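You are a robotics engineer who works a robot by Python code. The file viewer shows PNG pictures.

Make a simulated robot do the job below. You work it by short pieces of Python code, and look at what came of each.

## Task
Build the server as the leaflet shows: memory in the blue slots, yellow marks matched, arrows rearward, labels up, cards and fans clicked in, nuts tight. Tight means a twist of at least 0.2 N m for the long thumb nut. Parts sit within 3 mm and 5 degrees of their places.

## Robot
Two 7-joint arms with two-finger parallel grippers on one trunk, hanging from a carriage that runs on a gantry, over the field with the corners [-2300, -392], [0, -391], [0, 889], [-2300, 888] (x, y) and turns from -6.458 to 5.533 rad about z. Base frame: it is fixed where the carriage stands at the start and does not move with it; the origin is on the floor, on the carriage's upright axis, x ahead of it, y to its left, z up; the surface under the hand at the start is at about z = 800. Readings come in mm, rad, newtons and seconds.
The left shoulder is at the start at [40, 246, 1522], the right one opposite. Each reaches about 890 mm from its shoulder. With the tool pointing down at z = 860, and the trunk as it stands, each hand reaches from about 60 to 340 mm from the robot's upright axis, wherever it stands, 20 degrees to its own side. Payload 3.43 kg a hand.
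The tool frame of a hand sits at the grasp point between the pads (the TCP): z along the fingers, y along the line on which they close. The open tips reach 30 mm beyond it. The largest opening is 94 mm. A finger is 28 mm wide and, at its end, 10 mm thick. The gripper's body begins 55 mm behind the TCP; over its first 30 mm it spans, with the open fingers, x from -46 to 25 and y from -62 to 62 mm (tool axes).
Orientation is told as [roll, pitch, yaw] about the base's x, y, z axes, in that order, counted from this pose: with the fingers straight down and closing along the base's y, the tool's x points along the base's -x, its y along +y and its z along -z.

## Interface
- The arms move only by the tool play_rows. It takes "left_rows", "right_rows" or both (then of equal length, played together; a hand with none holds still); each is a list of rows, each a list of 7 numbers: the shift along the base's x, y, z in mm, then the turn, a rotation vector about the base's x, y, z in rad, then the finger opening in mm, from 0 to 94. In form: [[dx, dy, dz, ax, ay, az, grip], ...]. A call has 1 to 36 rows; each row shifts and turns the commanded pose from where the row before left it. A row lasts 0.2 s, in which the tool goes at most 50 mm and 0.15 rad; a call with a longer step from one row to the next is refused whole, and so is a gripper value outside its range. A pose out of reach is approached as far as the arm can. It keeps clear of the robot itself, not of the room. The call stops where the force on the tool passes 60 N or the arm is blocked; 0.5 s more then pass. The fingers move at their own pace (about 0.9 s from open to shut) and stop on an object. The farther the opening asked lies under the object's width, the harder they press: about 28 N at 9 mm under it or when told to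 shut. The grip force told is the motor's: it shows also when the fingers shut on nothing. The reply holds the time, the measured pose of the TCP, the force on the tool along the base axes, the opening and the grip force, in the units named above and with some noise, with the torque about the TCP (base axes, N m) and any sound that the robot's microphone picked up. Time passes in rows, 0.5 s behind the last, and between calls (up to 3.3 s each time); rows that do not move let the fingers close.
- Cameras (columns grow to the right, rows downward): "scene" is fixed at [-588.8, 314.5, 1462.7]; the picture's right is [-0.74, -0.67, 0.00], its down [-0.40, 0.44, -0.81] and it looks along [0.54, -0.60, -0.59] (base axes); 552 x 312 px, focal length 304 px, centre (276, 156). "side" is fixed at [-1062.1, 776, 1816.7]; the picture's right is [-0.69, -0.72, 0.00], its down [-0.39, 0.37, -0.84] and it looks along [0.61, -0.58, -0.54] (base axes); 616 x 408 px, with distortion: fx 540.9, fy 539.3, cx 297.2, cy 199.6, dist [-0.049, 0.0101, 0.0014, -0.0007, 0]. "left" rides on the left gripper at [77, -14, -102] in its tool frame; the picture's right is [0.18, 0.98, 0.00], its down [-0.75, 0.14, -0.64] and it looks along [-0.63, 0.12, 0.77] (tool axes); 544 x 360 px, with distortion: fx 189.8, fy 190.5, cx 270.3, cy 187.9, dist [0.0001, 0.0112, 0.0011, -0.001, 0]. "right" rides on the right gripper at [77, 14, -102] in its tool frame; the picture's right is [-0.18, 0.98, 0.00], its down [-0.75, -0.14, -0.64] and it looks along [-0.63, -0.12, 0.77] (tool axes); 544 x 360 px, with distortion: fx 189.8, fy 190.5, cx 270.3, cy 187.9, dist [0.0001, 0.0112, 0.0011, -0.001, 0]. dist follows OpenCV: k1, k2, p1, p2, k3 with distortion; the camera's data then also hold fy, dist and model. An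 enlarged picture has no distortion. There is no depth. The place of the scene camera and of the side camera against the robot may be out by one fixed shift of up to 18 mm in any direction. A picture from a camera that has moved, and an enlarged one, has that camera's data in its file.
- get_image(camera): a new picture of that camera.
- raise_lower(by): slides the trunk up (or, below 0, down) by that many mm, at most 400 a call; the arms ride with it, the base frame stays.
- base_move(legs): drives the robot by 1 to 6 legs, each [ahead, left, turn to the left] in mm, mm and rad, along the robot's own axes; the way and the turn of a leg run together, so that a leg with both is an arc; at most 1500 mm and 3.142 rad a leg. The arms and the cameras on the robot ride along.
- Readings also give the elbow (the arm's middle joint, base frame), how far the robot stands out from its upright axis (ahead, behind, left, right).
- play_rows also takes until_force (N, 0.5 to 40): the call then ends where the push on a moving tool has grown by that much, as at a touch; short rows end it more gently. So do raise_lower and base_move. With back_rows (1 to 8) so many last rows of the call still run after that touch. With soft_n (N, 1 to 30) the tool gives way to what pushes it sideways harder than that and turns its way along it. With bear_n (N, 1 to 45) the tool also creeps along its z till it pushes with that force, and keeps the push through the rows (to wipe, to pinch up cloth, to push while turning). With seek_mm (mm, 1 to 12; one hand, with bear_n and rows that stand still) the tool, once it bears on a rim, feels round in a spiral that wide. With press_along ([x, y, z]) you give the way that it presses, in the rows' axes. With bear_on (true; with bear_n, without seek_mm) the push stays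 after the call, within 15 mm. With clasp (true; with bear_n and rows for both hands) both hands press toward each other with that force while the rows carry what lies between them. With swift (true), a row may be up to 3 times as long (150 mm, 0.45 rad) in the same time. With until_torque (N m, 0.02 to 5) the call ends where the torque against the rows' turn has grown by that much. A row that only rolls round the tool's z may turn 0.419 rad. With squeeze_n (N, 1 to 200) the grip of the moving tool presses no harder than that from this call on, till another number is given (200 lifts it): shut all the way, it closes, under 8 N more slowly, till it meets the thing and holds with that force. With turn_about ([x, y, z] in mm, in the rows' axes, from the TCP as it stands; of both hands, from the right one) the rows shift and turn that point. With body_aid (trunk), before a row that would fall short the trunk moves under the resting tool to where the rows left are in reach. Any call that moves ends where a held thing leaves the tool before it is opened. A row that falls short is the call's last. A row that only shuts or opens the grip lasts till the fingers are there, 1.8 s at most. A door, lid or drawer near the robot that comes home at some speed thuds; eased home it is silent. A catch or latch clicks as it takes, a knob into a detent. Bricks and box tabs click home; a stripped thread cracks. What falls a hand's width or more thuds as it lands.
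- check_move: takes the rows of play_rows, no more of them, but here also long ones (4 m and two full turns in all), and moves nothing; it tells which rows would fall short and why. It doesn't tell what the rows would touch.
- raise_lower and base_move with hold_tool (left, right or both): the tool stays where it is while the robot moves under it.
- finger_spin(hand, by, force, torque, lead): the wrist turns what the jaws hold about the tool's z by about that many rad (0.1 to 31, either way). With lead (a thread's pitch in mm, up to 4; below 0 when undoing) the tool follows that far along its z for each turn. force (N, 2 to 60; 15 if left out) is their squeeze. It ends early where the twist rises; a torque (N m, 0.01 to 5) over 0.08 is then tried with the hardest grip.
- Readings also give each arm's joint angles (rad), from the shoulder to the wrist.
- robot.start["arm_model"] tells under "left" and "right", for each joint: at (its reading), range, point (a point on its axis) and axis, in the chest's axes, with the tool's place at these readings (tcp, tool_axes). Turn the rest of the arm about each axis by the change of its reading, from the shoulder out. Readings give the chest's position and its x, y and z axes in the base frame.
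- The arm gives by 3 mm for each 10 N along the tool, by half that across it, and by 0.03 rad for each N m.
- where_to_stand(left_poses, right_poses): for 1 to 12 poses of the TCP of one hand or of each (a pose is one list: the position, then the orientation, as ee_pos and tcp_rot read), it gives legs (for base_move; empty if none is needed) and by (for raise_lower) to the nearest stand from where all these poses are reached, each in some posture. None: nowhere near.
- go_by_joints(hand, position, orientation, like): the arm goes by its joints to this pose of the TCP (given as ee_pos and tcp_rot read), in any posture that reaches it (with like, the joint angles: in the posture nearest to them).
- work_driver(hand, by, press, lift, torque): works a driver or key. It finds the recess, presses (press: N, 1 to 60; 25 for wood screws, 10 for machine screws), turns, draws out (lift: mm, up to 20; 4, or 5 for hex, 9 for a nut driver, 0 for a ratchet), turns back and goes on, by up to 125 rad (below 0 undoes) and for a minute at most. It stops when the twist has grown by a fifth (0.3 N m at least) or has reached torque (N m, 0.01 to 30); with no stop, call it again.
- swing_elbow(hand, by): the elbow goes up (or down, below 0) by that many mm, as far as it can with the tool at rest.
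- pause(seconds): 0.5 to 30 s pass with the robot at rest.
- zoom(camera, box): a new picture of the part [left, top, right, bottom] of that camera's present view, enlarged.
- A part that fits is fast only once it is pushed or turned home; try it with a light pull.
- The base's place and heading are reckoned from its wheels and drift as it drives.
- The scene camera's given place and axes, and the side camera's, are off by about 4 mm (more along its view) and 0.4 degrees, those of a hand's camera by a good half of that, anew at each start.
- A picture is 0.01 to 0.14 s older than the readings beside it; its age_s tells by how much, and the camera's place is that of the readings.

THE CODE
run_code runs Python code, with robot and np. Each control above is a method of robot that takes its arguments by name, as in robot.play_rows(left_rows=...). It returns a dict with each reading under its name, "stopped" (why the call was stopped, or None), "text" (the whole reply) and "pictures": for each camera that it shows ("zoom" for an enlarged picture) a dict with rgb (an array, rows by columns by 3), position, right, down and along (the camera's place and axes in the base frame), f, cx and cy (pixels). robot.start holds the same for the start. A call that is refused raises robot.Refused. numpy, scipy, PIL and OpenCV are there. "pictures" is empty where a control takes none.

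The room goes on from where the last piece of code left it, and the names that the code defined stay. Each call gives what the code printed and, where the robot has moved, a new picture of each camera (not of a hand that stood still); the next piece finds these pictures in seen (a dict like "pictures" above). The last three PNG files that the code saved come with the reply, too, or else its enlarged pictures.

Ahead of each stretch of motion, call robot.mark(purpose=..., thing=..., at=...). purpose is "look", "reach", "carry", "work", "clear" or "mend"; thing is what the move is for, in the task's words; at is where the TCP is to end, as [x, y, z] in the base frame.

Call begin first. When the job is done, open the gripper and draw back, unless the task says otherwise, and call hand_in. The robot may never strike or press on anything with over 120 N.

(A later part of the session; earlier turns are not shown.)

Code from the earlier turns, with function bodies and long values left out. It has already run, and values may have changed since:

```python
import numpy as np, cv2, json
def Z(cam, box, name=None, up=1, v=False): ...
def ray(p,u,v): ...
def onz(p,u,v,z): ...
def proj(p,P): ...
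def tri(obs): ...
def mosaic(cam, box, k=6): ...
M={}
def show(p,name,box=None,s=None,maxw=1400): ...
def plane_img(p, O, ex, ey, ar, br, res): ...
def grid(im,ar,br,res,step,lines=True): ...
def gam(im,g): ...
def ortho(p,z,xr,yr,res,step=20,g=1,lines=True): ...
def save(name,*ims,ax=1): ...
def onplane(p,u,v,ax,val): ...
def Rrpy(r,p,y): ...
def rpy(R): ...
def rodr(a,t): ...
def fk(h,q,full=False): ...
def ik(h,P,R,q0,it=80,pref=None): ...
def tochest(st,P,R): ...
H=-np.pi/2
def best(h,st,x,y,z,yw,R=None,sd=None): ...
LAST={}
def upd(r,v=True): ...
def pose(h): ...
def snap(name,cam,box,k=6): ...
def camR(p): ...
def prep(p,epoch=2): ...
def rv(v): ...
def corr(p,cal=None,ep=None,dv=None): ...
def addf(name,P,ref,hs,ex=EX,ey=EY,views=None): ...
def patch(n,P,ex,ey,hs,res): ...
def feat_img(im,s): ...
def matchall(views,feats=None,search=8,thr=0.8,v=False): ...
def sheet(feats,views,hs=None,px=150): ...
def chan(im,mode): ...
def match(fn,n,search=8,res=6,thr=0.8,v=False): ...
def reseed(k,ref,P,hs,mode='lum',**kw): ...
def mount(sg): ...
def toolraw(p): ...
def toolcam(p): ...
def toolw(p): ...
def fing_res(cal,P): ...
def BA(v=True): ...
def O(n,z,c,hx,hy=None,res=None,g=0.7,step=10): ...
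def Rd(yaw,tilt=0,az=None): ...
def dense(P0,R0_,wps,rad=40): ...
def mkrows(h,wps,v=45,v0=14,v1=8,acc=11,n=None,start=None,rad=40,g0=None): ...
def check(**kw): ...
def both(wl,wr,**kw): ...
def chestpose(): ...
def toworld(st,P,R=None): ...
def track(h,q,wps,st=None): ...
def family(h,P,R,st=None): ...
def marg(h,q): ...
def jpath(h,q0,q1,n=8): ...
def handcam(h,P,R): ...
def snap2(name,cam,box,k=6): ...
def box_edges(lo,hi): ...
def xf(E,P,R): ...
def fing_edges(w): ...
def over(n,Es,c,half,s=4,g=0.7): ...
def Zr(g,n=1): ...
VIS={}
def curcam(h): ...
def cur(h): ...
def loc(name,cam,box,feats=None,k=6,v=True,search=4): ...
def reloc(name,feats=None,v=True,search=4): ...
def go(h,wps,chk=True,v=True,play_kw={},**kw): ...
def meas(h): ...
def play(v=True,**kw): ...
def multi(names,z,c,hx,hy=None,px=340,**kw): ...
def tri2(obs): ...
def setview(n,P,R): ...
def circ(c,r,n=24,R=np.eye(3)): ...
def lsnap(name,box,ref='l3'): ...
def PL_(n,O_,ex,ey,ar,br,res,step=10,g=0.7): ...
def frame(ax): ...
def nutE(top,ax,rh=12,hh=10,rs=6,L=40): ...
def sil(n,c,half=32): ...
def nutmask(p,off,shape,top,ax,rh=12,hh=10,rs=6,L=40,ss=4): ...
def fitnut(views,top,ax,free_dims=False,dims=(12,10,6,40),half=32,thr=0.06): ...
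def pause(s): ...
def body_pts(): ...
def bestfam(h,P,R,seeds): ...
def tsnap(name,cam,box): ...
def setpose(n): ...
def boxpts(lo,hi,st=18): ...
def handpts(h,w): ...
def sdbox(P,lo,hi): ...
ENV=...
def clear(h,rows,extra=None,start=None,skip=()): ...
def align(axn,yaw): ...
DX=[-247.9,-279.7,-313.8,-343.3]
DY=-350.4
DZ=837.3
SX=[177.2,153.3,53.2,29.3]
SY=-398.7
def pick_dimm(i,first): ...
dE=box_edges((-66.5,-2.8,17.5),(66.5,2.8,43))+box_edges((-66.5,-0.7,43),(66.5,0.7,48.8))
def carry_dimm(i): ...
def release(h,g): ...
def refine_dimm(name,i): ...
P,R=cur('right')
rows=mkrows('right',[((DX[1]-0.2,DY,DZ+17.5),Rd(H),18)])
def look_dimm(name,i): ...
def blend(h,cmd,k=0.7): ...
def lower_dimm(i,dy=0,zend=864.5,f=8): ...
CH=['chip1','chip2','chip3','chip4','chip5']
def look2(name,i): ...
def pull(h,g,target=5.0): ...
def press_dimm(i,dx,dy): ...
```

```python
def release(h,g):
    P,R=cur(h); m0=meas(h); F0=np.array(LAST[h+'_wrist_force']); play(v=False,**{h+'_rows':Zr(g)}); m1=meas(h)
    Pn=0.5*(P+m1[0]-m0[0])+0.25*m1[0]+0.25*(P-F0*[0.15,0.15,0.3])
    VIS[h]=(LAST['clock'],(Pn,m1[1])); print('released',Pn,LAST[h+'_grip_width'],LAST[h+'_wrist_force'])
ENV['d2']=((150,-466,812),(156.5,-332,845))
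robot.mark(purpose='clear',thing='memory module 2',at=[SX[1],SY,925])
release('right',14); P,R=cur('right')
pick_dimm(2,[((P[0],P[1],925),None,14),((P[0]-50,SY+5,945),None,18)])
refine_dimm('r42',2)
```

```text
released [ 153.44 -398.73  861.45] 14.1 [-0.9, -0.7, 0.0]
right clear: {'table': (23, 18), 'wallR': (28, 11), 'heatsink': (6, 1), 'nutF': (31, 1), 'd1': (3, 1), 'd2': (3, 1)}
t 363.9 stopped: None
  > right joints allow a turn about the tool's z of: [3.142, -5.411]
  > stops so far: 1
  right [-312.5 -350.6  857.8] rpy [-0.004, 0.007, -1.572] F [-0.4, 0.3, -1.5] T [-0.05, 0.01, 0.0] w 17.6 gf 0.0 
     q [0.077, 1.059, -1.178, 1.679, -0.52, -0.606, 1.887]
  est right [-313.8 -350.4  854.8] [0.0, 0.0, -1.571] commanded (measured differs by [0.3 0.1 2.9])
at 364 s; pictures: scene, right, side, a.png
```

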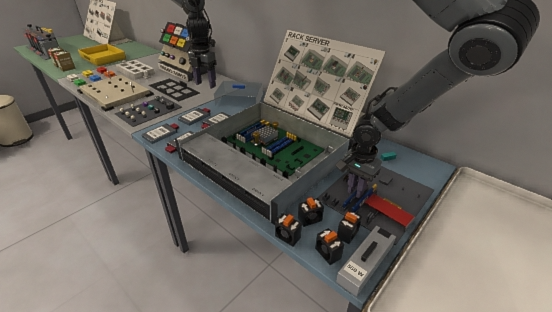

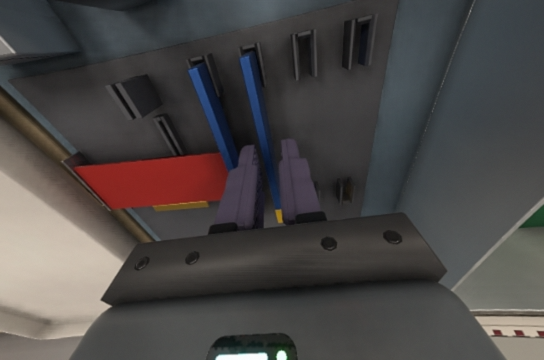

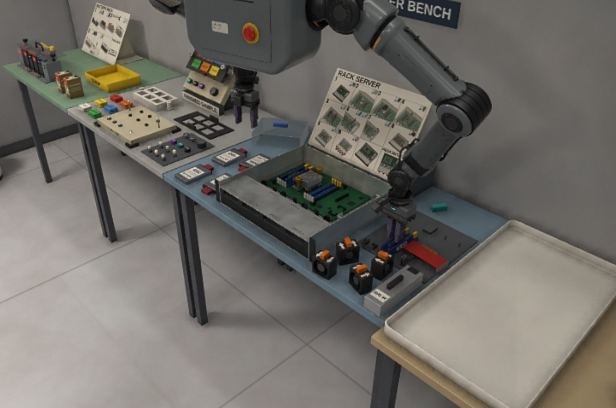

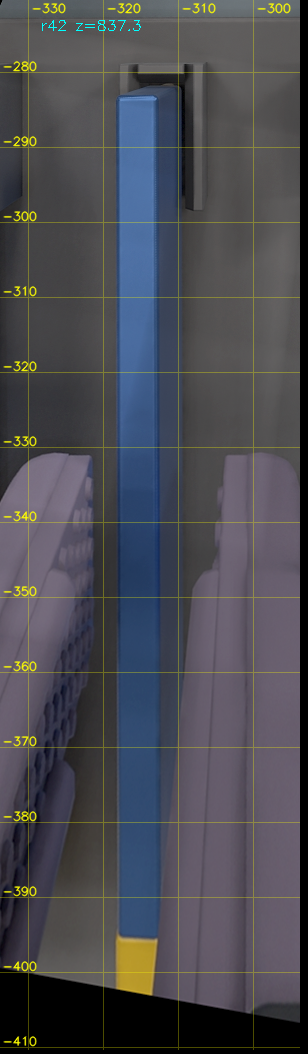

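```python
def release(h,g):
    P,R=cur(h); F0=np.array(LAST[h+'_wrist_force']); play(v=False,**{h+'_rows':Zr(g)}); m1=meas(h)
    Pn=P-F0*[0.15,0.15,0.36]
    VIS[h]=(LAST['clock'],(Pn,m1[1])); print('released',Pn,m1[0],LAST[h+'_grip_width'],LAST[h+'_wrist_force'])
P,R=cur('right'); VIS['right']=(LAST['clock'],(P+[0.9,-0.5,2.7],meas('right')[1]))
rows=mkrows('right',[((-312.0,DY,DZ+17.5),Rd(H),18)])
play(right_rows=rows+Zr(0))
def look_dimm(name,i):
    loc(name,'right',[60,0,440,215],feats=CH); tsnap(name+'n','right',[205,30,296,150]); snap2('sc'+name,'scene',[235,105,327,165])
    P,R=cur('right')
    save('a.png',gam(grid(plane_img(M[name+'nT'],[0,0,17.5],[0,1,0],[1,0,0],(-10,10),(14,80),10),(-10,10),(14,80),10,5),0.7),over(name,[xf(dE,P,R),box_edges((SX[i]-4.5,SY-66.8,812),(SX[i]+4.5,SY+66.8,819))],np.array([SX[i],-345,840]),40,None)[:,100:600],over('sc'+name,[xf(dE,P,R)],np.array([SX[i],SY,850]),90,None))
if 3<LAST['right_grip_width']<13:
    carry_dimm(2); look_dimm('r43',2)
```

```text
t 364.7 stopped: None
  > right joints allow a turn about the tool's z of: [3.142, -5.411]
  > stops so far: 1
  right [-312.  -349.5  855.2] rpy [0.002, -0.002, -1.571] F [-0.5, 0.7, 0.7] T [0.02, 0.03, 0.03] w 4.9 gf 28.3 
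     q [0.072, 1.056, -1.182, 1.672, -0.499, -0.602, 1.874]
  est right [-312.  -350.4  854.8] [0.0, 0.0, -1.571] commanded (measured differs by [ 0.2  0.3 -0.1])
right clear: {'table': (40, 12), 'wallR': (28, 3), 'heatsink': (15, 12), 'dimms': (35, 1), 'fans': (32, 1), 'nutR': (35, 12), 'nutF': (35, 12)}
t 368.2 stopped: None
  > right joints allow a turn about the tool's z of: [2.793, -6.283]
  > stops so far: 1
  right [  53.1 -398.9  890.5] rpy [0.002, -0.004, -1.571] F [0.3, 0.5, -0.2] T [0.02, 0.03, 0.03] w 4.9 gf 27.9 
     q [0.473, 0.199, -1.258, 1.288, -1.063, -0.979, 2.407]
  est right [  53.2 -398.7  891. ] [0.0, 0.0, -1.571] commanded (measured differs by [-0.1 -1.  -0.8])
r43 dv [-1.42  1.08  1.   -2.37  0.73  0.52] [('chip1', 0.07), ('chip2', 0.05), ('chip3', 0.1), ('chip4', 0.07)]
r43 tool [  52.66 -398.85  890.64] rpy mrad [    1.07    -0.67 -1572.52] raw [  54.11 -399.7   889.44] ee [  53.1 -398.9  890.5]
at 368 s; pictures: scene, right, side, a.png
```

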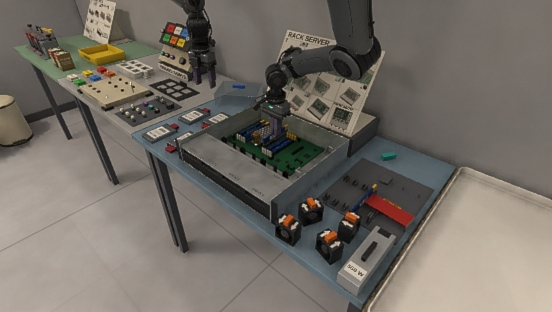

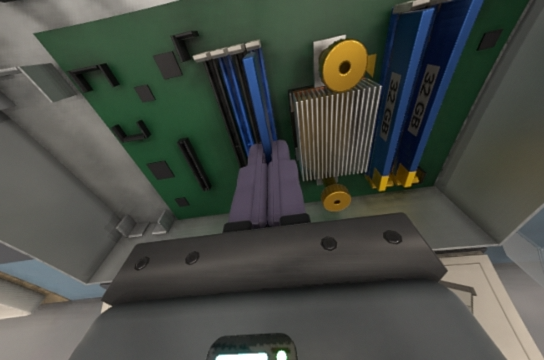

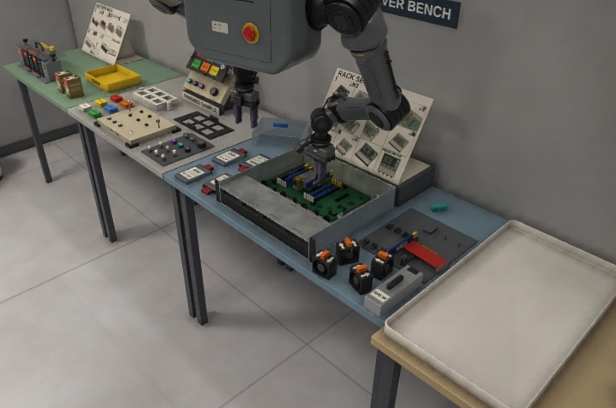

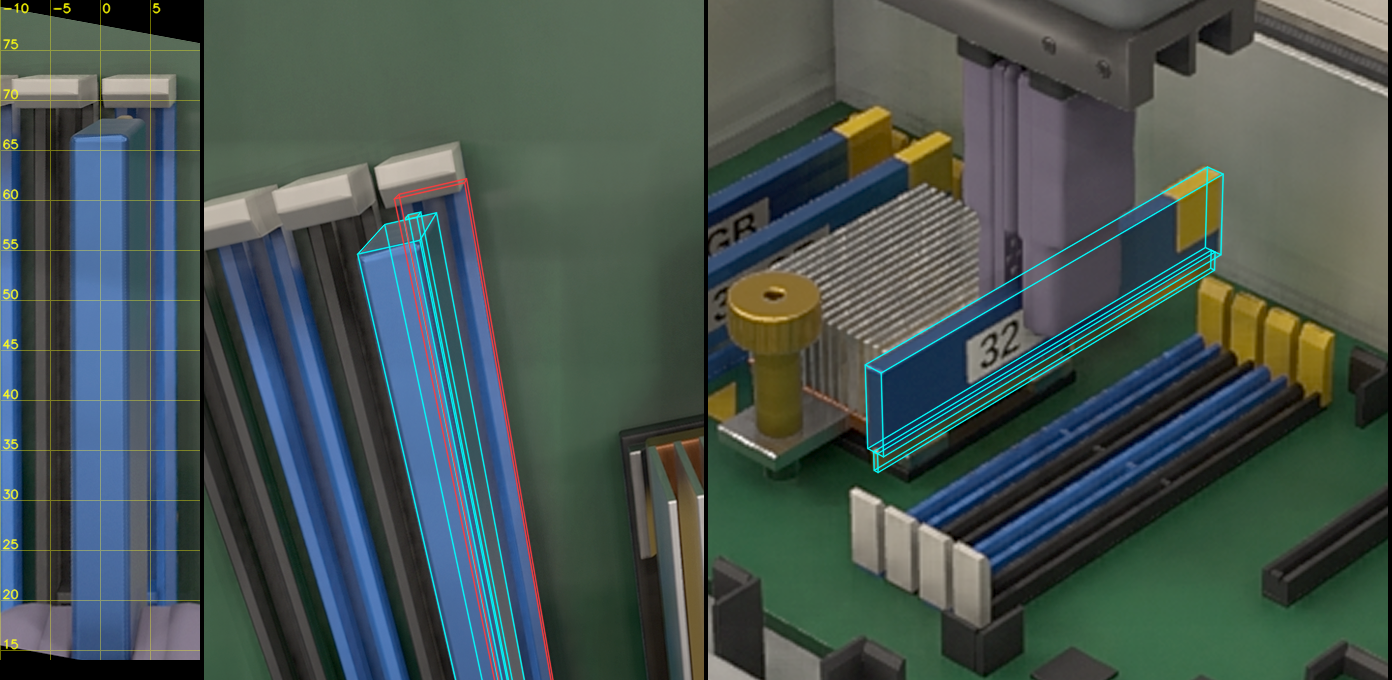

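```python
def look2(name,i):
    loc(name,'right',[60,0,400,190],feats=CH); P,R=cur('right')
    save('a.png',over(name,[xf(dE,P,R),box_edges((SX[i]-4.5,SY-66.8,812),(SX[i]+4.5,SY+66.8,819))],np.array([SX[i],-345,830]),35,None))
    d=P+R@[0,0,48.8]-[SX[i],SY,813.1]; print('pcb edge off by',d); return d
blend('right',(SX[2],SY,891),0.4)
lower_dimm(2,0.15); d=look2('r44',2)
if abs(d[0])<1.4 and abs(d[1])<1.2 and d[2]<6:
    press_dimm(2,-0.9*d[0],-0.9*d[1]+0.15)
```

```text
t 371.1 stopped: stopped in row 11 (right hand): the force on the tool changed by as much as was asked; the commanded pose now lies on the row's line, as far along as the tool got
  > right joints allow a turn about the tool's z of: [2.793, -6.283]
  > stops so far: 1
  > stopped in row 11 (right hand): the force on the tool changed by as much as was asked; the commanded pose now lies on the row's line, as far along as the tool got
  right [  53.1 -400.2  865.1] rpy [0.003, -0.004, -1.571] F [0.4, -0.6, -3.0] T [-0.07, -0.05, 0.02] w 4.9 gf 27.8 
     q [0.489, 0.185, -1.326, 1.208, -0.953, -0.92, 2.344]
  est right [  52.41 -399.48  866.68] [0.002, -0.002, -1.572] measured
r44 dv [-0.15  0.96  0.24 -1.48  0.93 -0.69] [('chip3', 0.22), ('chip4', 0.19)]
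r44 tool [  52.67 -399.01  866.85] rpy mrad [    2.34    -1.94 -1572.35] raw [  52.97 -399.84  866.49] ee [  53.1 -400.2  865.1]
pcb edge off by [-0.42 -0.4   4.95]
t 374.4 stopped: None
  > right joints allow a turn about the tool's z of: [2.618, -6.283]
  > heard: snap
  > stops so far: 1
  right [  55.1 -399.9  861.5] rpy [-0.005, -0.004, -1.567] F [-5.7, 1.1, 27.4] T [0.0, 0.25, -0.06] w 5.0 gf 27.9 
     q [0.487, 0.168, -1.333, 1.176, -0.929, -0.916, 2.321]
  est right [  54.52 -398.91  861.81] [-0.005, -0.004, -1.571] measured
pull: rows rose 13.0, tool rose 1.2, ['right_mean force: [0.89, -3.63, -8.31]']
rp2 dv [-0.35  0.44  1.31 -1.13  1.17 -1.58] [('chip3', 0.17), ('chip4', 0.15)]
rp2 tool [  53.83 -398.74  862.71] rpy mrad [   -0.35    -8.98 -1573.22] raw [  54.42 -399.09  861.3 ] ee [  54.6 -398.6  862.6]
pcb edge off by [ 0.61 -0.48  0.81]
at 376 s; pictures: scene, right, side, a.png
```

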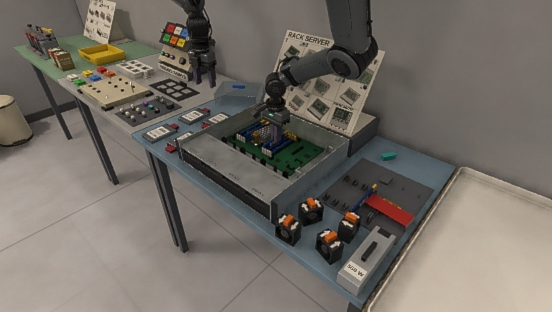

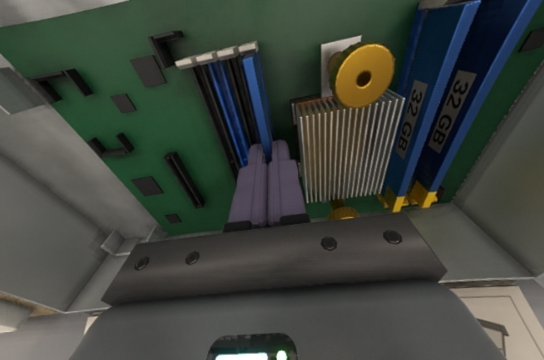

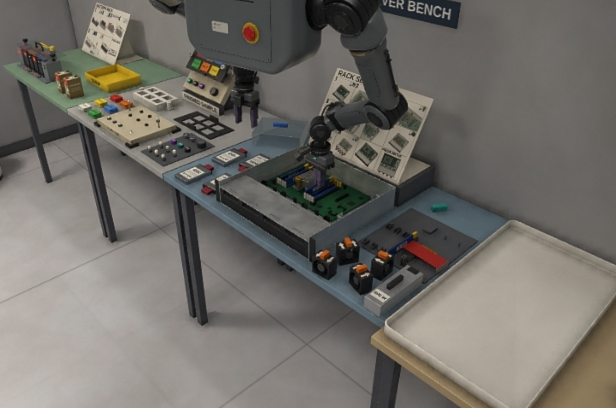

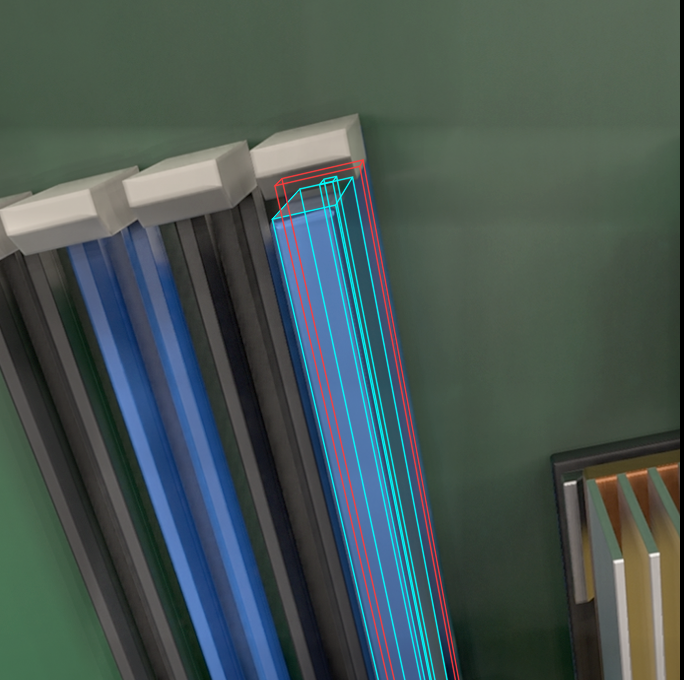

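```python
def pull(h,g,target=5.0):
    F=LAST[h+'_wrist_force'][2]; z0=meas(h)[0][2]; d=(F+target)*0.365; n=int(np.ceil(d/2))
    r=play(v=False,**{h+'_rows':[[0,0,d/n,0,0,0,g]]*n+Zr(g,2)})
    print('pull: rows rose %.1f, tool rose %.1f,'%(d,meas(h)[0][2]-z0),[l for l in r['text'].split('\n') if h+'_mean' in l or 'heard' in l])
ENV['d3']=((50,-466,812),(56.5,-332,845))
robot.mark(purpose='clear',thing='memory module 3',at=[SX[2],SY,925])
release('right',14); P,R=cur('right')
pick_dimm(3,[((P[0],P[1],925),None,14),((P[0]-50,SY+5,945),None,18)])
refine_dimm('r45',3)
```

```text
released [  53.7  -398.19  865.56] [  54.61 -398.81  862.01] 13.9 [-0.2, 0.3, 0.1]
right clear: {'table': (23, 16), 'wallR': (25, 9), 'heatsink': (4, 1), 'nutF': (31, 1), 'd3': (5, 1)}
t 381.5 stopped: None
  > right joints allow a turn about the tool's z of: [3.142, -5.236]
  > stops so far: 1
  right [-344.  -350.4  854.2] rpy [0.0, 0.006, -1.565] F [-0.4, 0.2, -0.9] T [0.0, 0.03, 0.01] w 17.9 gf 0.1 
     q [0.066, 1.103, -1.194, 1.639, -0.476, -0.527, 1.843]
  est right [-343.3 -350.4  854.8] [0.0, 0.0, -1.571] commanded (measured differs by [-2.   0.3  2.7])
at 381 s; pictures: scene, right, side, a.png
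```

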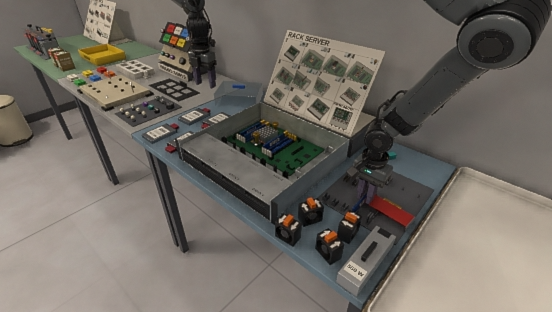

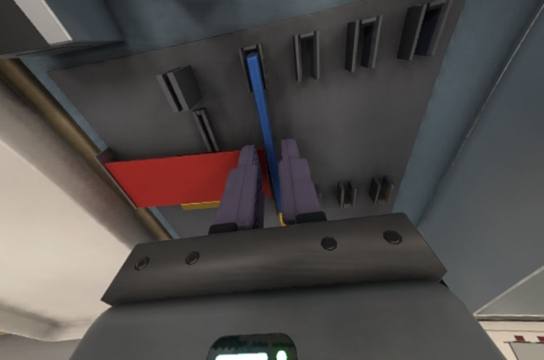

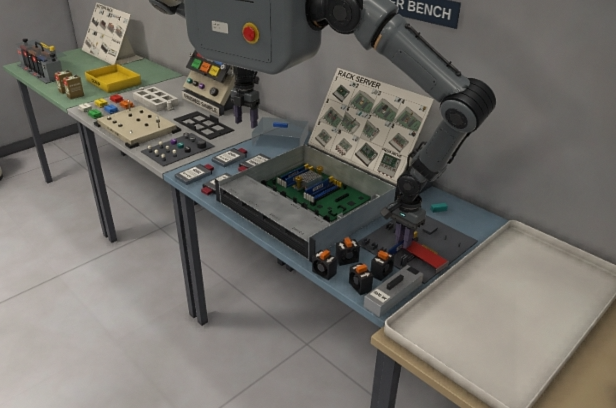

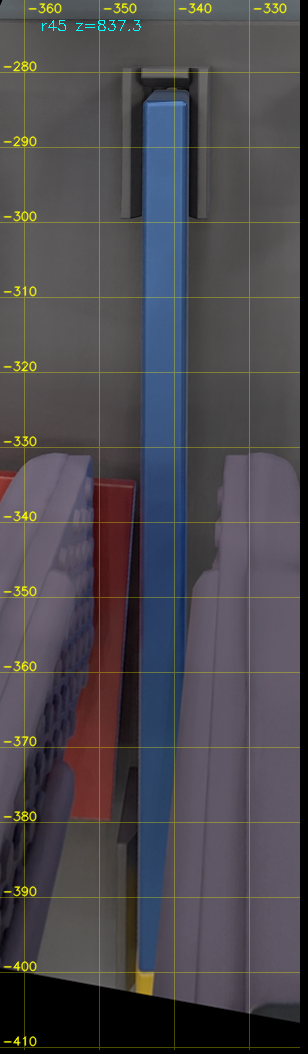

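```python
P,R=cur('right'); VIS['right']=(LAST['clock'],(P+[-1.9,0.1,-1.0],meas('right')[1]))
snap2('r46','right',[80,40,260,220]); setview('r46',*cur('right'))
rows=mkrows('right',[((-343.5,DY,DZ+17.5),Rd(H),18)])
play(right_rows=rows+Zr(0))
if 3<LAST['right_grip_width']<13:
    carry_dimm(3); look_dimm('r47',3)
show(gam(M['r46']['rgb'],0.6),'b.png')
```

```text
t 382.3 stopped: None
  > right joints allow a turn about the tool's z of: [3.142, -5.236]
  > stops so far: 1
  right [-343.8 -350.4  855.3] rpy [-0.009, 0.002, -1.573] F [-2.3, 0.6, -0.2] T [-0.05, 0.07, 0.0] w 4.9 gf 28.4 
     q [0.065, 1.101, -1.192, 1.651, -0.475, -0.548, 1.855]
  est right [-343.5 -350.4  854.8] [0.0, 0.0, -1.571] commanded (measured differs by [-1.   0.1 -0.2])
right clear: {'table': (40, 12), 'wallR': (26, 4), 'heatsink': (37, 12), 'dimms': (32, 1), 'fans': (31, 1), 'd3': (18, 12)}
t 385.6 stopped: None
  > right joints allow a turn about the tool's z of: [2.967, -6.283]
  > stops so far: 1
  right [  31.7 -398.6  890.7] rpy [-0.006, 0.002, -1.571] F [0.1, -0.6, -0.5] T [-0.04, -0.02, -0.02] w 4.8 gf 28.1 
     q [0.456, 0.253, -1.246, 1.34, -1.077, -0.983, 2.41]
  est right [  29.3 -398.7  891. ] [0.0, 0.0, -1.571] commanded (measured differs by [ 2.3  0.4 -1.1])
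r47 dv [-0.44  0.97  1.46 -0.39  0.65 -1.08] [('chip1', 0.05), ('chip2', 0.05), ('chip3', 0.05), ('chip4', 0.05)]
r47 tool [  30.47 -397.66  890.77] rpy mrad [   -7.07     2.5  -1571.79] raw [  31.05 -398.61  889.27] ee [  31.7 -398.6  890.7]
b.png scale 1 (1074, 1071, 3)
at 386 s; pictures: scene, right, side, a.png, b.png
```

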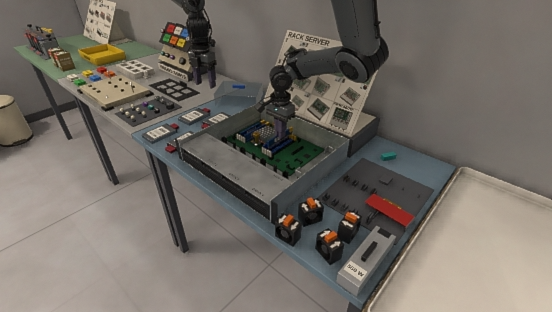

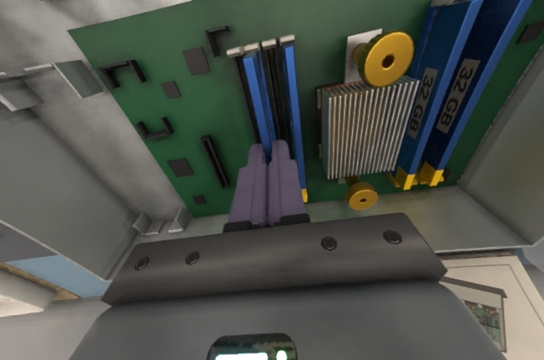

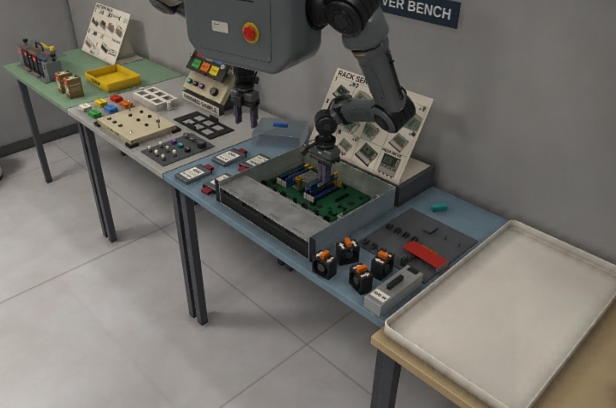

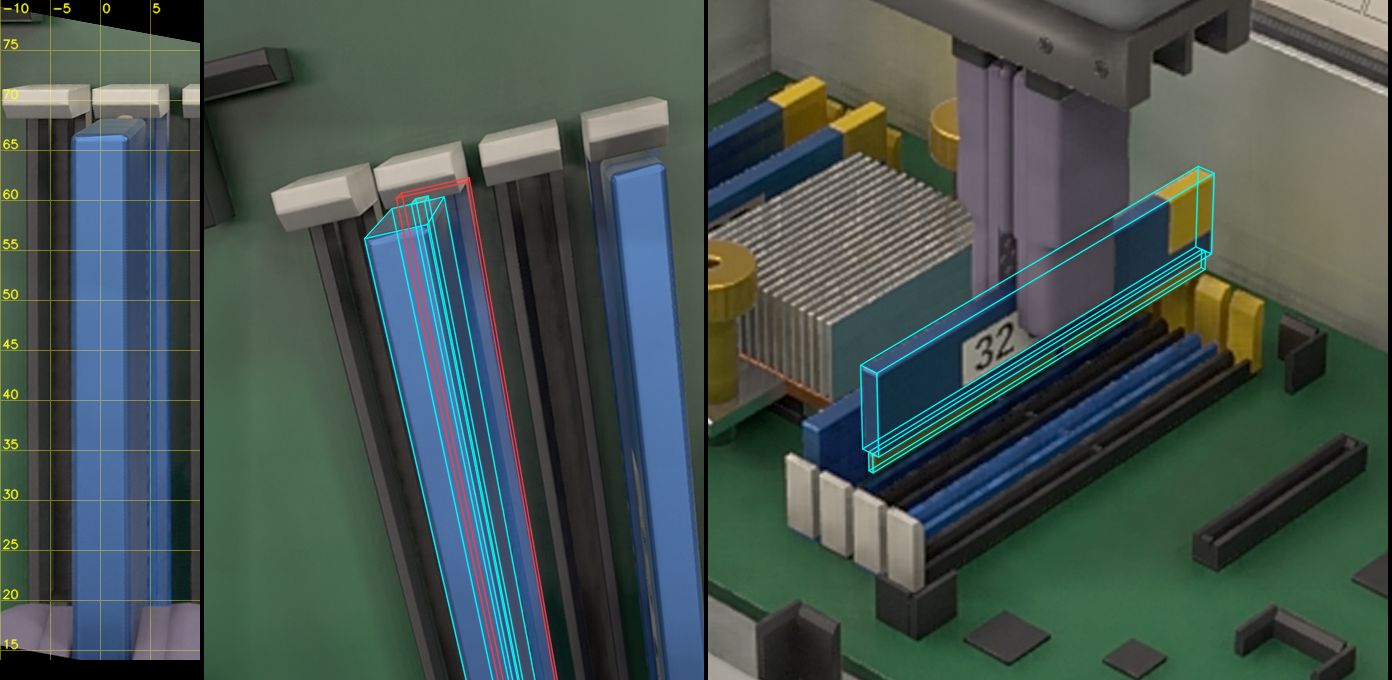

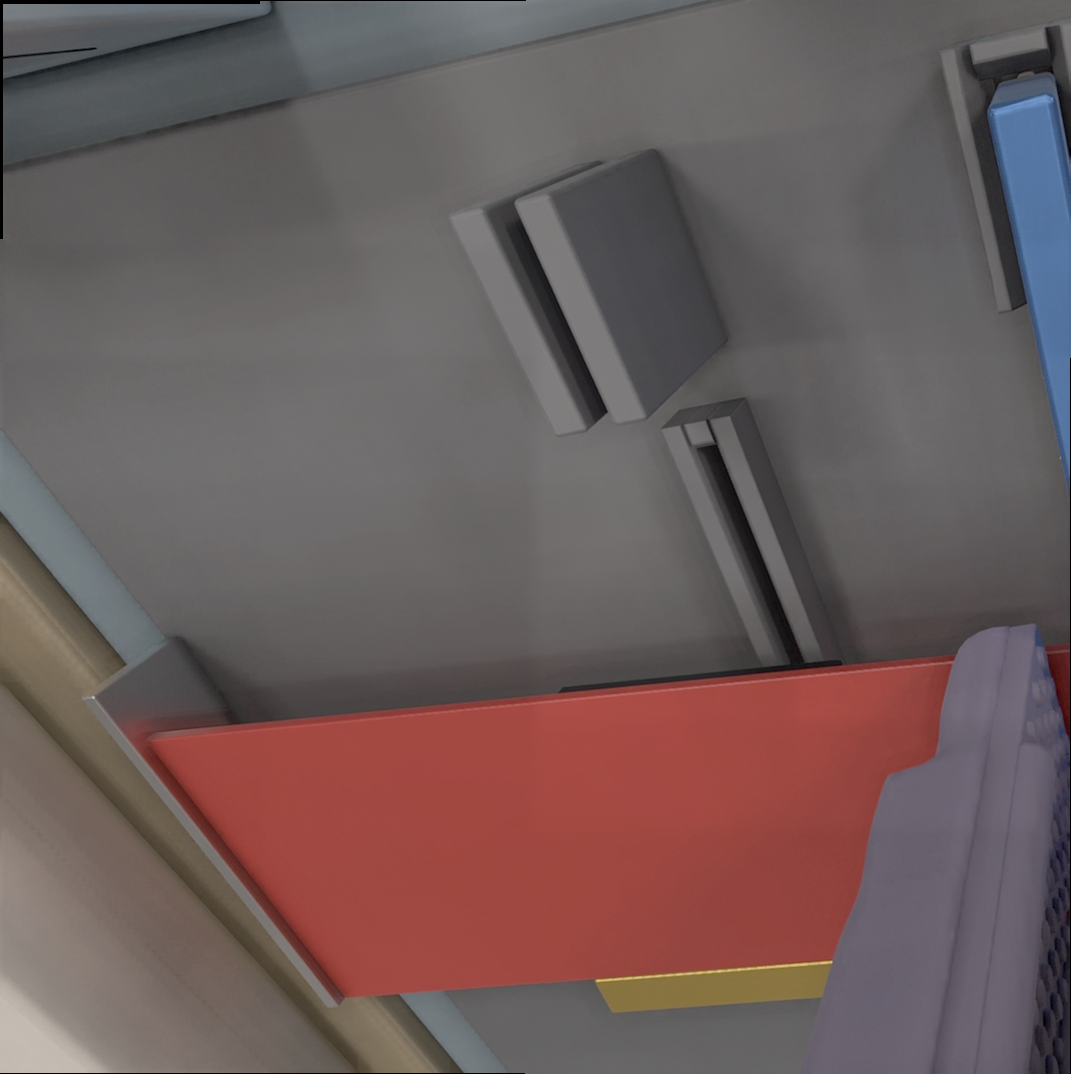

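```python
robot.mark(purpose='carry',thing='memory module 4',at=[SX[3],SY,864.5])
blend('right',(SX[3],SY,891),0.75); lower_dimm(3,0); d=look2('r48',3)
```

```text
t 388.4 stopped: stopped in row 11 (right hand): the force on the tool changed by as much as was asked; the commanded pose now lies on the row's line, as far along as the tool got
  > right joints allow a turn about the tool's z of: [2.793, -6.283]
  > stops so far: 1
  > stopped in row 11 (right hand): the force on the tool changed by as much as was asked; the commanded pose now lies on the row's line, as far along as the tool got
  right [  29.8 -398.8  867.2] rpy [0.007, 0.002, -1.568] F [0.6, -1.7, -2.5] T [0.1, -0.04, 0.04] w 4.8 gf 27.7 
     q [0.456, 0.251, -1.292, 1.276, -0.949, -0.93, 2.313]
  est right [  28.48 -399.13  867.95] [0.006, 0.002, -1.571] measured
r48 dv [-0.25  1.68  0.58 -0.18  0.4   1.39] [('chip1', 0.03), ('chip3', 0.06), ('chip4', 0.06)]
r48 tool [  29.38 -399.18  867.62] rpy mrad [    6.33     2.32 -1571.09] raw [  29.56 -400.82  867.02] ee [  29.8 -398.8  867.2]
pcb edge off by [ 0.39 -0.37  5.72]
at 388 s; pictures: scene, right, side, a.png
```

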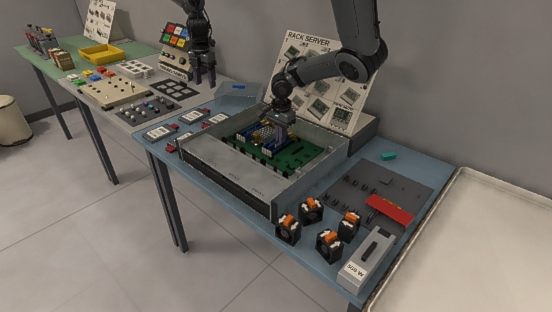

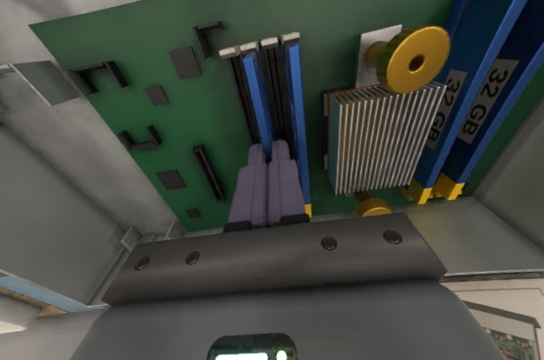

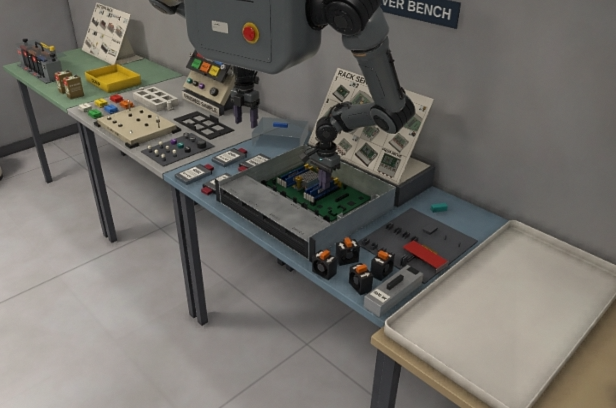

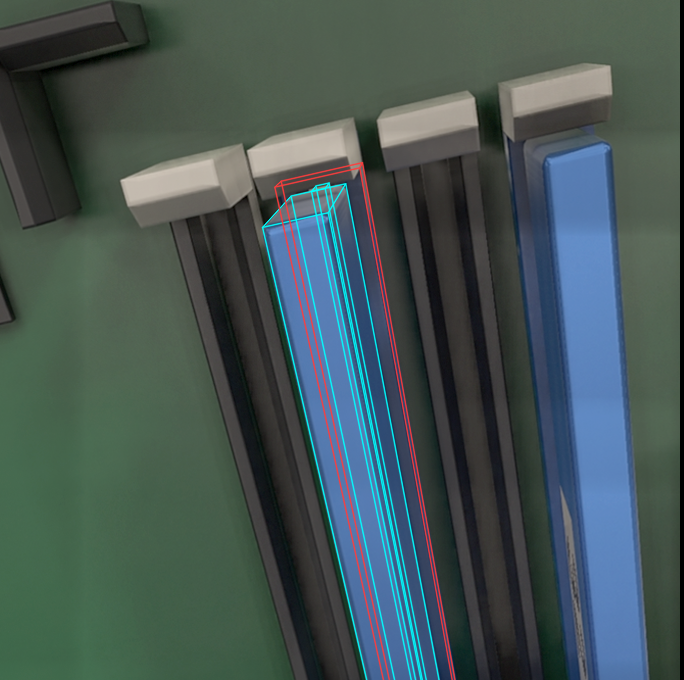

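```python
press_dimm(3,-0.9*d[0],-0.9*d[1])
```

```text
t 391.7 stopped: None
  > right joints allow a turn about the tool's z of: [2.793, -6.283]
  > heard: snap
  > stops so far: 1
  right [  31.2 -400.1  860.5] rpy [0.004, -0.001, -1.568] F [-4.6, 3.9, 26.7] T [0.09, 0.25, -0.05] w 5.0 gf 28.2 
     q [0.454, 0.239, -1.299, 1.248, -0.923, -0.923, 2.288]
  est right [  30.3  -399.76  861.58] [0.003, 0.0, -1.57] measured
pull: rows rose 11.6, tool rose 0.1, ['right_mean force: [2.96, -0.58, -4.6]']
rp3 dv [-0.53 -0.14  1.02 -0.48  0.63  0.22] [('chip3', 0.05), ('chip4', 0.04)]
rp3 tool [  29.43 -399.25  861.64] rpy mrad [    9.38     0.74 -1571.99] raw [  30.01 -399.06  860.57] ee [  30.7 -400.   861.7]
pcb edge off by [ 0.59 -0.51 -0.26]
at 393 s; pictures: scene, right, side, a.png
```

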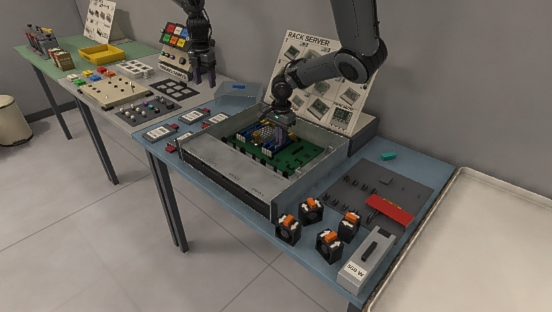

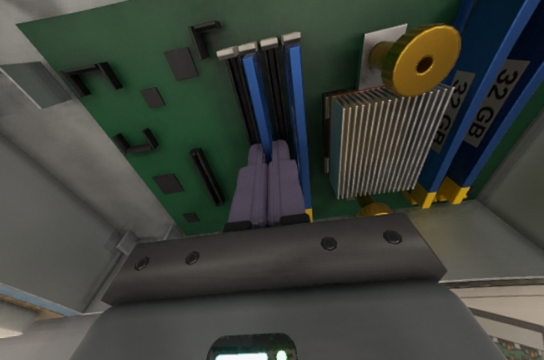

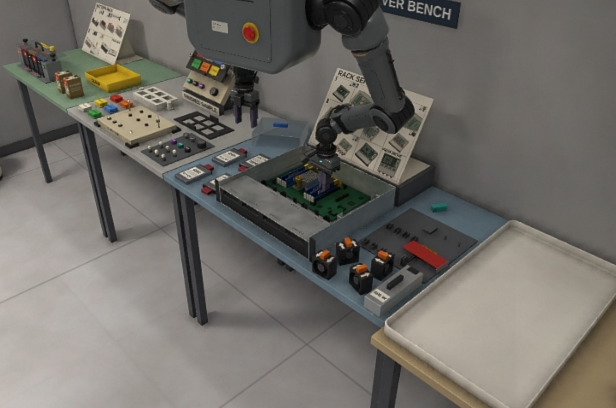

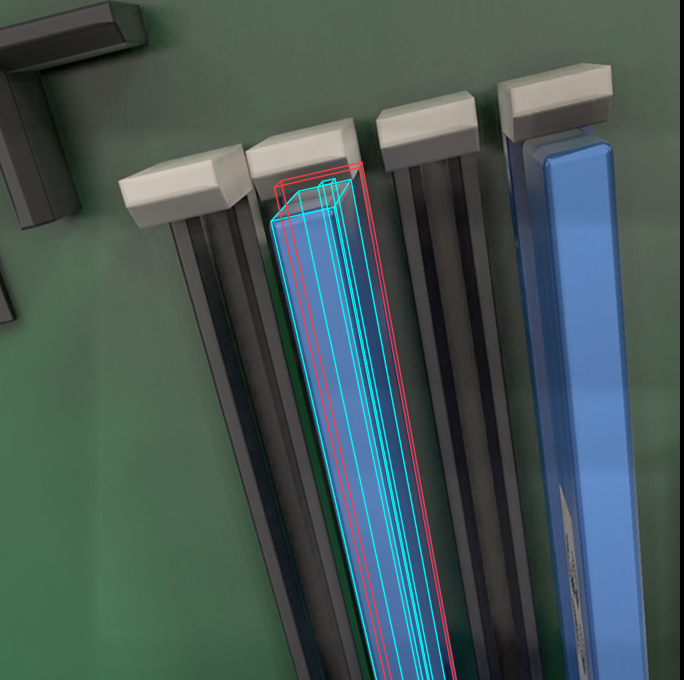

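```python
loc('r49','right',[0,0,400,260],feats=CH)
show(M['r49'],'a.png',[0,0,1560,1560],maxw=1100)
print([ (k,M[k]['position'].round(0).tolist()) for k in M if not k.endswith('T')])
save('b.png',multi(['r49','r47','r2','l2'],820,(-60,-385),60,90,px=330))
```

```text
r49 dv [-0.64 -0.18  0.79 -0.22  0.58  0.21] [('chip1', 0.05), ('chip2', 0.04), ('chip3', 0.07), ('chip4', 0.05)]
r49 tool [  29.33 -399.26  861.39] rpy mrad [    9.43     1.   -1572.  ] raw [  30.01 -399.06  860.57] ee [  30.7 -400.   861.7]
a.png scale 0.7051282051282052 (1093, 1100, 3)
[('sc0', [-586.0, 308.0, 1458.0]), ('sd0', [-1058.0, 764.0, 1807.0]), ('r0', [278.0, -385.0, 1257.0]), ('l0', [308.0, -72.0, 1138.0]), ('sc0f', [-586.0, 308.0, 1458.0]), ('rf0', [278.0, -386.0, 1257.0]), ('lf0', [308.0, -72.0, 1138.0]), ('l1', [-10.0, -318.0, 1138.0]), ('r1', [-322.0, -354.0, 1256.0]), ('sc1', [-586.0, 308.0, 1458.0]), ('l2', [-10.0, -317.0, 1138.0]), ('r2', [-321.0, -353.0, 1257.0]), ('rf2', [-321.0, -353.0, 1257.0]), ('lf2', [-10.0, -317.0, 1138.0]), ('sc2', [-586.0, 308.0, 1458.0]), ('r3', [-319.0, -416.0, 1013.0]), ('l3', [384.0, -345.0, 1115.0]), ('r4', [-320.0, -415.0, 944.0]), ('sc4', [-586.0, 308.0, 1458.0]), ('r5', [-320.0, -416.0, 943.0]), ('r6', [116.0, -323.0, 971.0]), ('l6', [384.0, -345.0, 1114.0]), ('r7', [116.0, -323.0, 942.0]), ('r8', [-251.0, -415.0, 983.0]), ('l8', [384.0, -345.0, 1114.0]), ('r9', [-251.0, -414.0, 944.0]), ('sc9', [-586.0, 308.0, 1458.0]), ('r10', [116.0, -322.0, 982.0]), ('l10', [384.0, -345.0, 1114.0]), ('r11', [116.0, -323.0, 959.0]), ('l11', [384.0, -345.0, 1115.0]), ('r12', [-351.0, -567.0, 995.0]), ('sc12', [-586.0, 308.0, 1458.0]), ('sd12', [-1058.0, 764.0, 1807.0]), ('l12', [384.0, -345.0, 1115.0]), ('r13', [-351.0, -567.0, 995.0]), ('r14', [-351.0, -567.0, 995.0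]), ('r15', [-322.0, -676.0, 948.0]), ('sc15', [-586.0, 308.0, 1458.0]), ('r16', [-319.0, -678.0, 929.0]), ('l17', [-7.0, -349.0, 1125.0]), ('l17n', [-7.0, -349.0, 1125.0]), ('r17', [-95.0, -372.0, 1029.0]), ('sc17', [-586.0, 308.0, 1458.0]), ('l18', [-9.0, -346.0, 1089.0]), ('l18b', [-9.0, -346.0, 1089.0]), ('sc18', [-586.0, 308.0, 1458.0]), ('sd18', [-1058.0, 764.0, 1807.0]), ('r18', [-95.0, -373.0, 1030.0]), ('l19', [25.0, -440.0, 1019.0]), ('sc19', [-586.0, 308.0, 1458.0]), ('l20', [24.0, -441.0, 995.0]), ('sc20', [-586.0, 308.0, 1458.0]), ('sc21', [-586.0, 308.0, 1458.0]), ('l21', [46.0, -503.0, 990.0]), ('l22', [75.0, -524.0, 990.0]), ('l23', [41.0, -500.0, 990.0]), ('l24', [35.0, -492.0, 990.0]), ('l25', [30.0, -483.0, 990.0]), ('r26', [-335.0, -534.0, 963.0]), ('sc26', [-586.0, 308.0, 1458.0]), ('r27', [-321.0, -531.0, 927.0]), ('sc27', [-586.0, 308.0, 1458.0]), ('r28', [-321.0, -531.0, 927.0]), ('r29', [-14.0, -333.0, 979.0]), ('sc29', [-586.0, 308.0, 1458.0]), ('r30', [-14.0, -335.0, 955.0]), ('sc30', [-586.0, 308.0, 1458.0]), ('r31', [176.0, -325.0, 986.0]), ('r32', [63.0, -284.0, 987.0]), ('r33', [62.0, -282.0, 984.0]), ('r34', [96.0, -270.0, 984.0]), ('r35', [-235.0, -275.0, 953.0]), ('r36', [189.0, -322.0, 989.0]), ('r36n', [189.0, -322.0, 989.0]), ('sc36', [-586.0, 308.0, 1458.0]), ('sc37', [-586.0, 308.0, 1458.0]), ('r37', [191.0, -323.0, 964.0]), ('r38', [191.0, -324.0, 960.0]), ('sc38', [-586.0, 308.0, 1458.0]), ('r39', [-267.0, -275.0, 953.0]), ('r40', [167.0, -321.0, 990.0]), ('r40n', [168.0, -321.0, 990.0]), ('scr40', [-586.0, 308.0, 1458.0]), ('r41', [167.0, -323.0, 965.0]), ('rp1', [166.0, -322.0, 958.0]), ('r42', [-301.0, -275.0, 953.0]), ('r43', [66.0, -323.0, 989.0]), ('r43n', [66.0, -323.0, 989.0]), ('scr43', [-586.0, 308.0, 1458.0]), ('r44', [66.0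, -323.0, 965.0]), ('rp2', [67.0, -322.0, 960.0]), ('r45', [-330.0, -275.0, 953.0]), ('r46', [-333.0, -275.0, 953.0]), ('r47', [44.0, -322.0, 989.0]), ('r47n', [44.0, -322.0, 989.0]), ('scr47', [-586.0, 308.0, 1458.0]), ('r48', [42.0, -324.0, 966.0]), ('rp3', [42.0, -324.0, 960.0]), ('r49', [42.0, -324.0, 960.0])]
at 393 s; pictures: a.png, b.png
```

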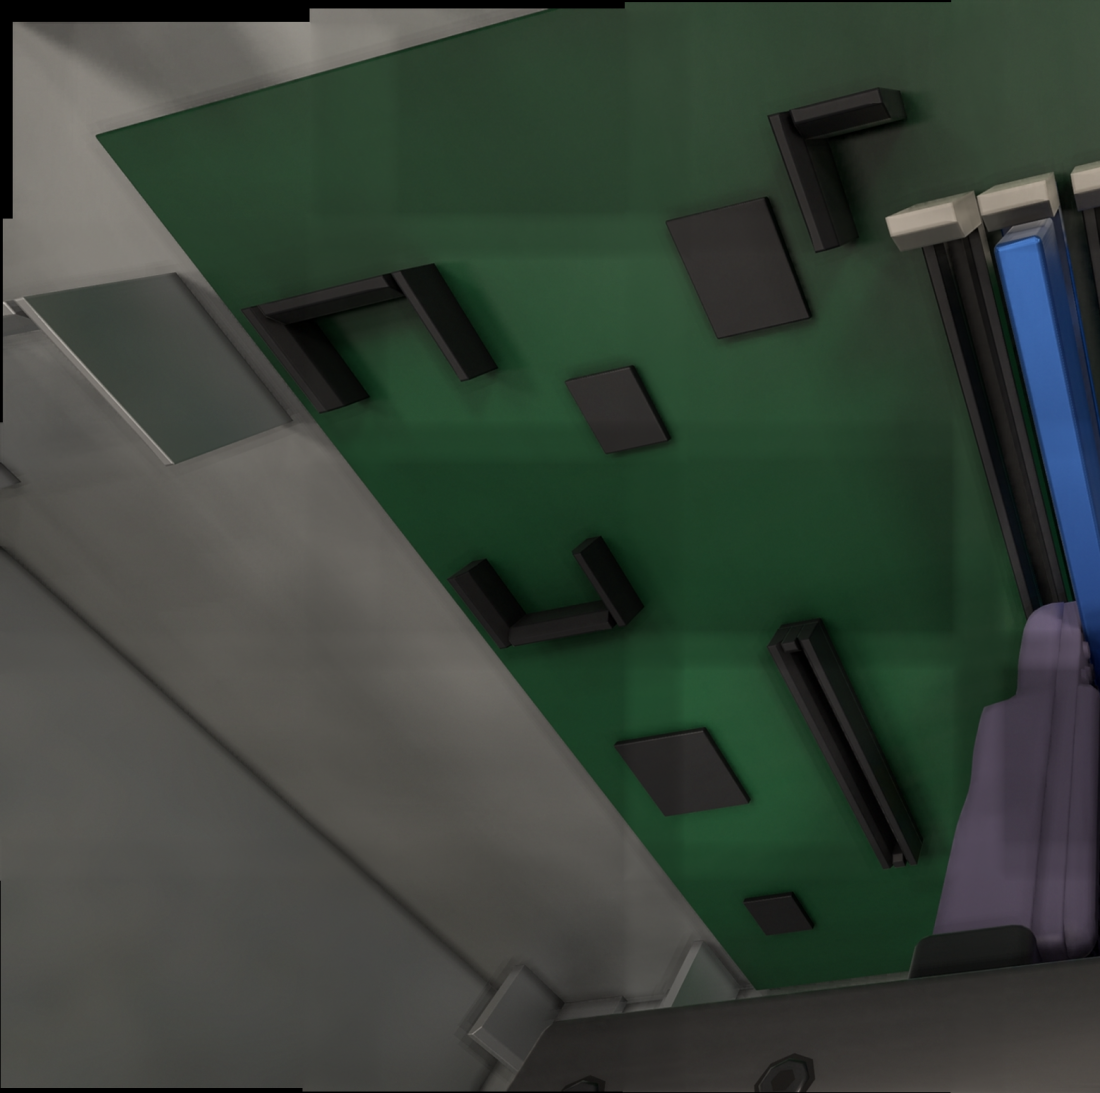

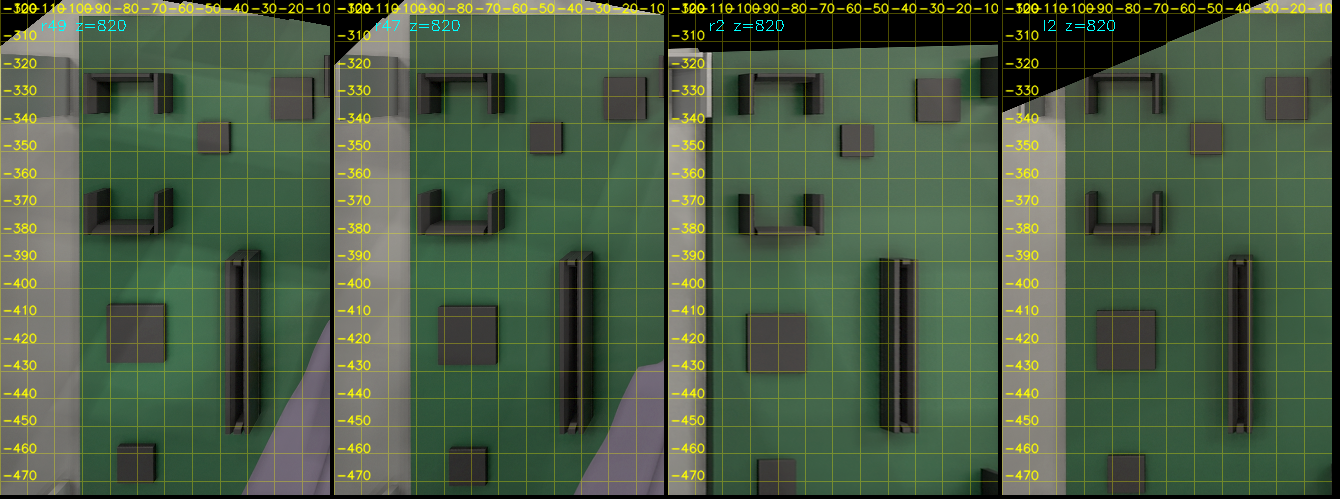

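```python
save('a.png',multi(['r49','r2','l2'],820,(-77,-351),22,36,px=440,step=5,g=0.5))
save('b.png',multi(['r49','r2','l2','r29'],820,(-34,-421),14,40,px=300,step=5,g=0.5))
save('c.png',multi(['r26','r12','r2'],820,(-295,-617),45,45,px=440,step=10))
```

```text
at 393 s; pictures: a.png, b.png, c.png
```

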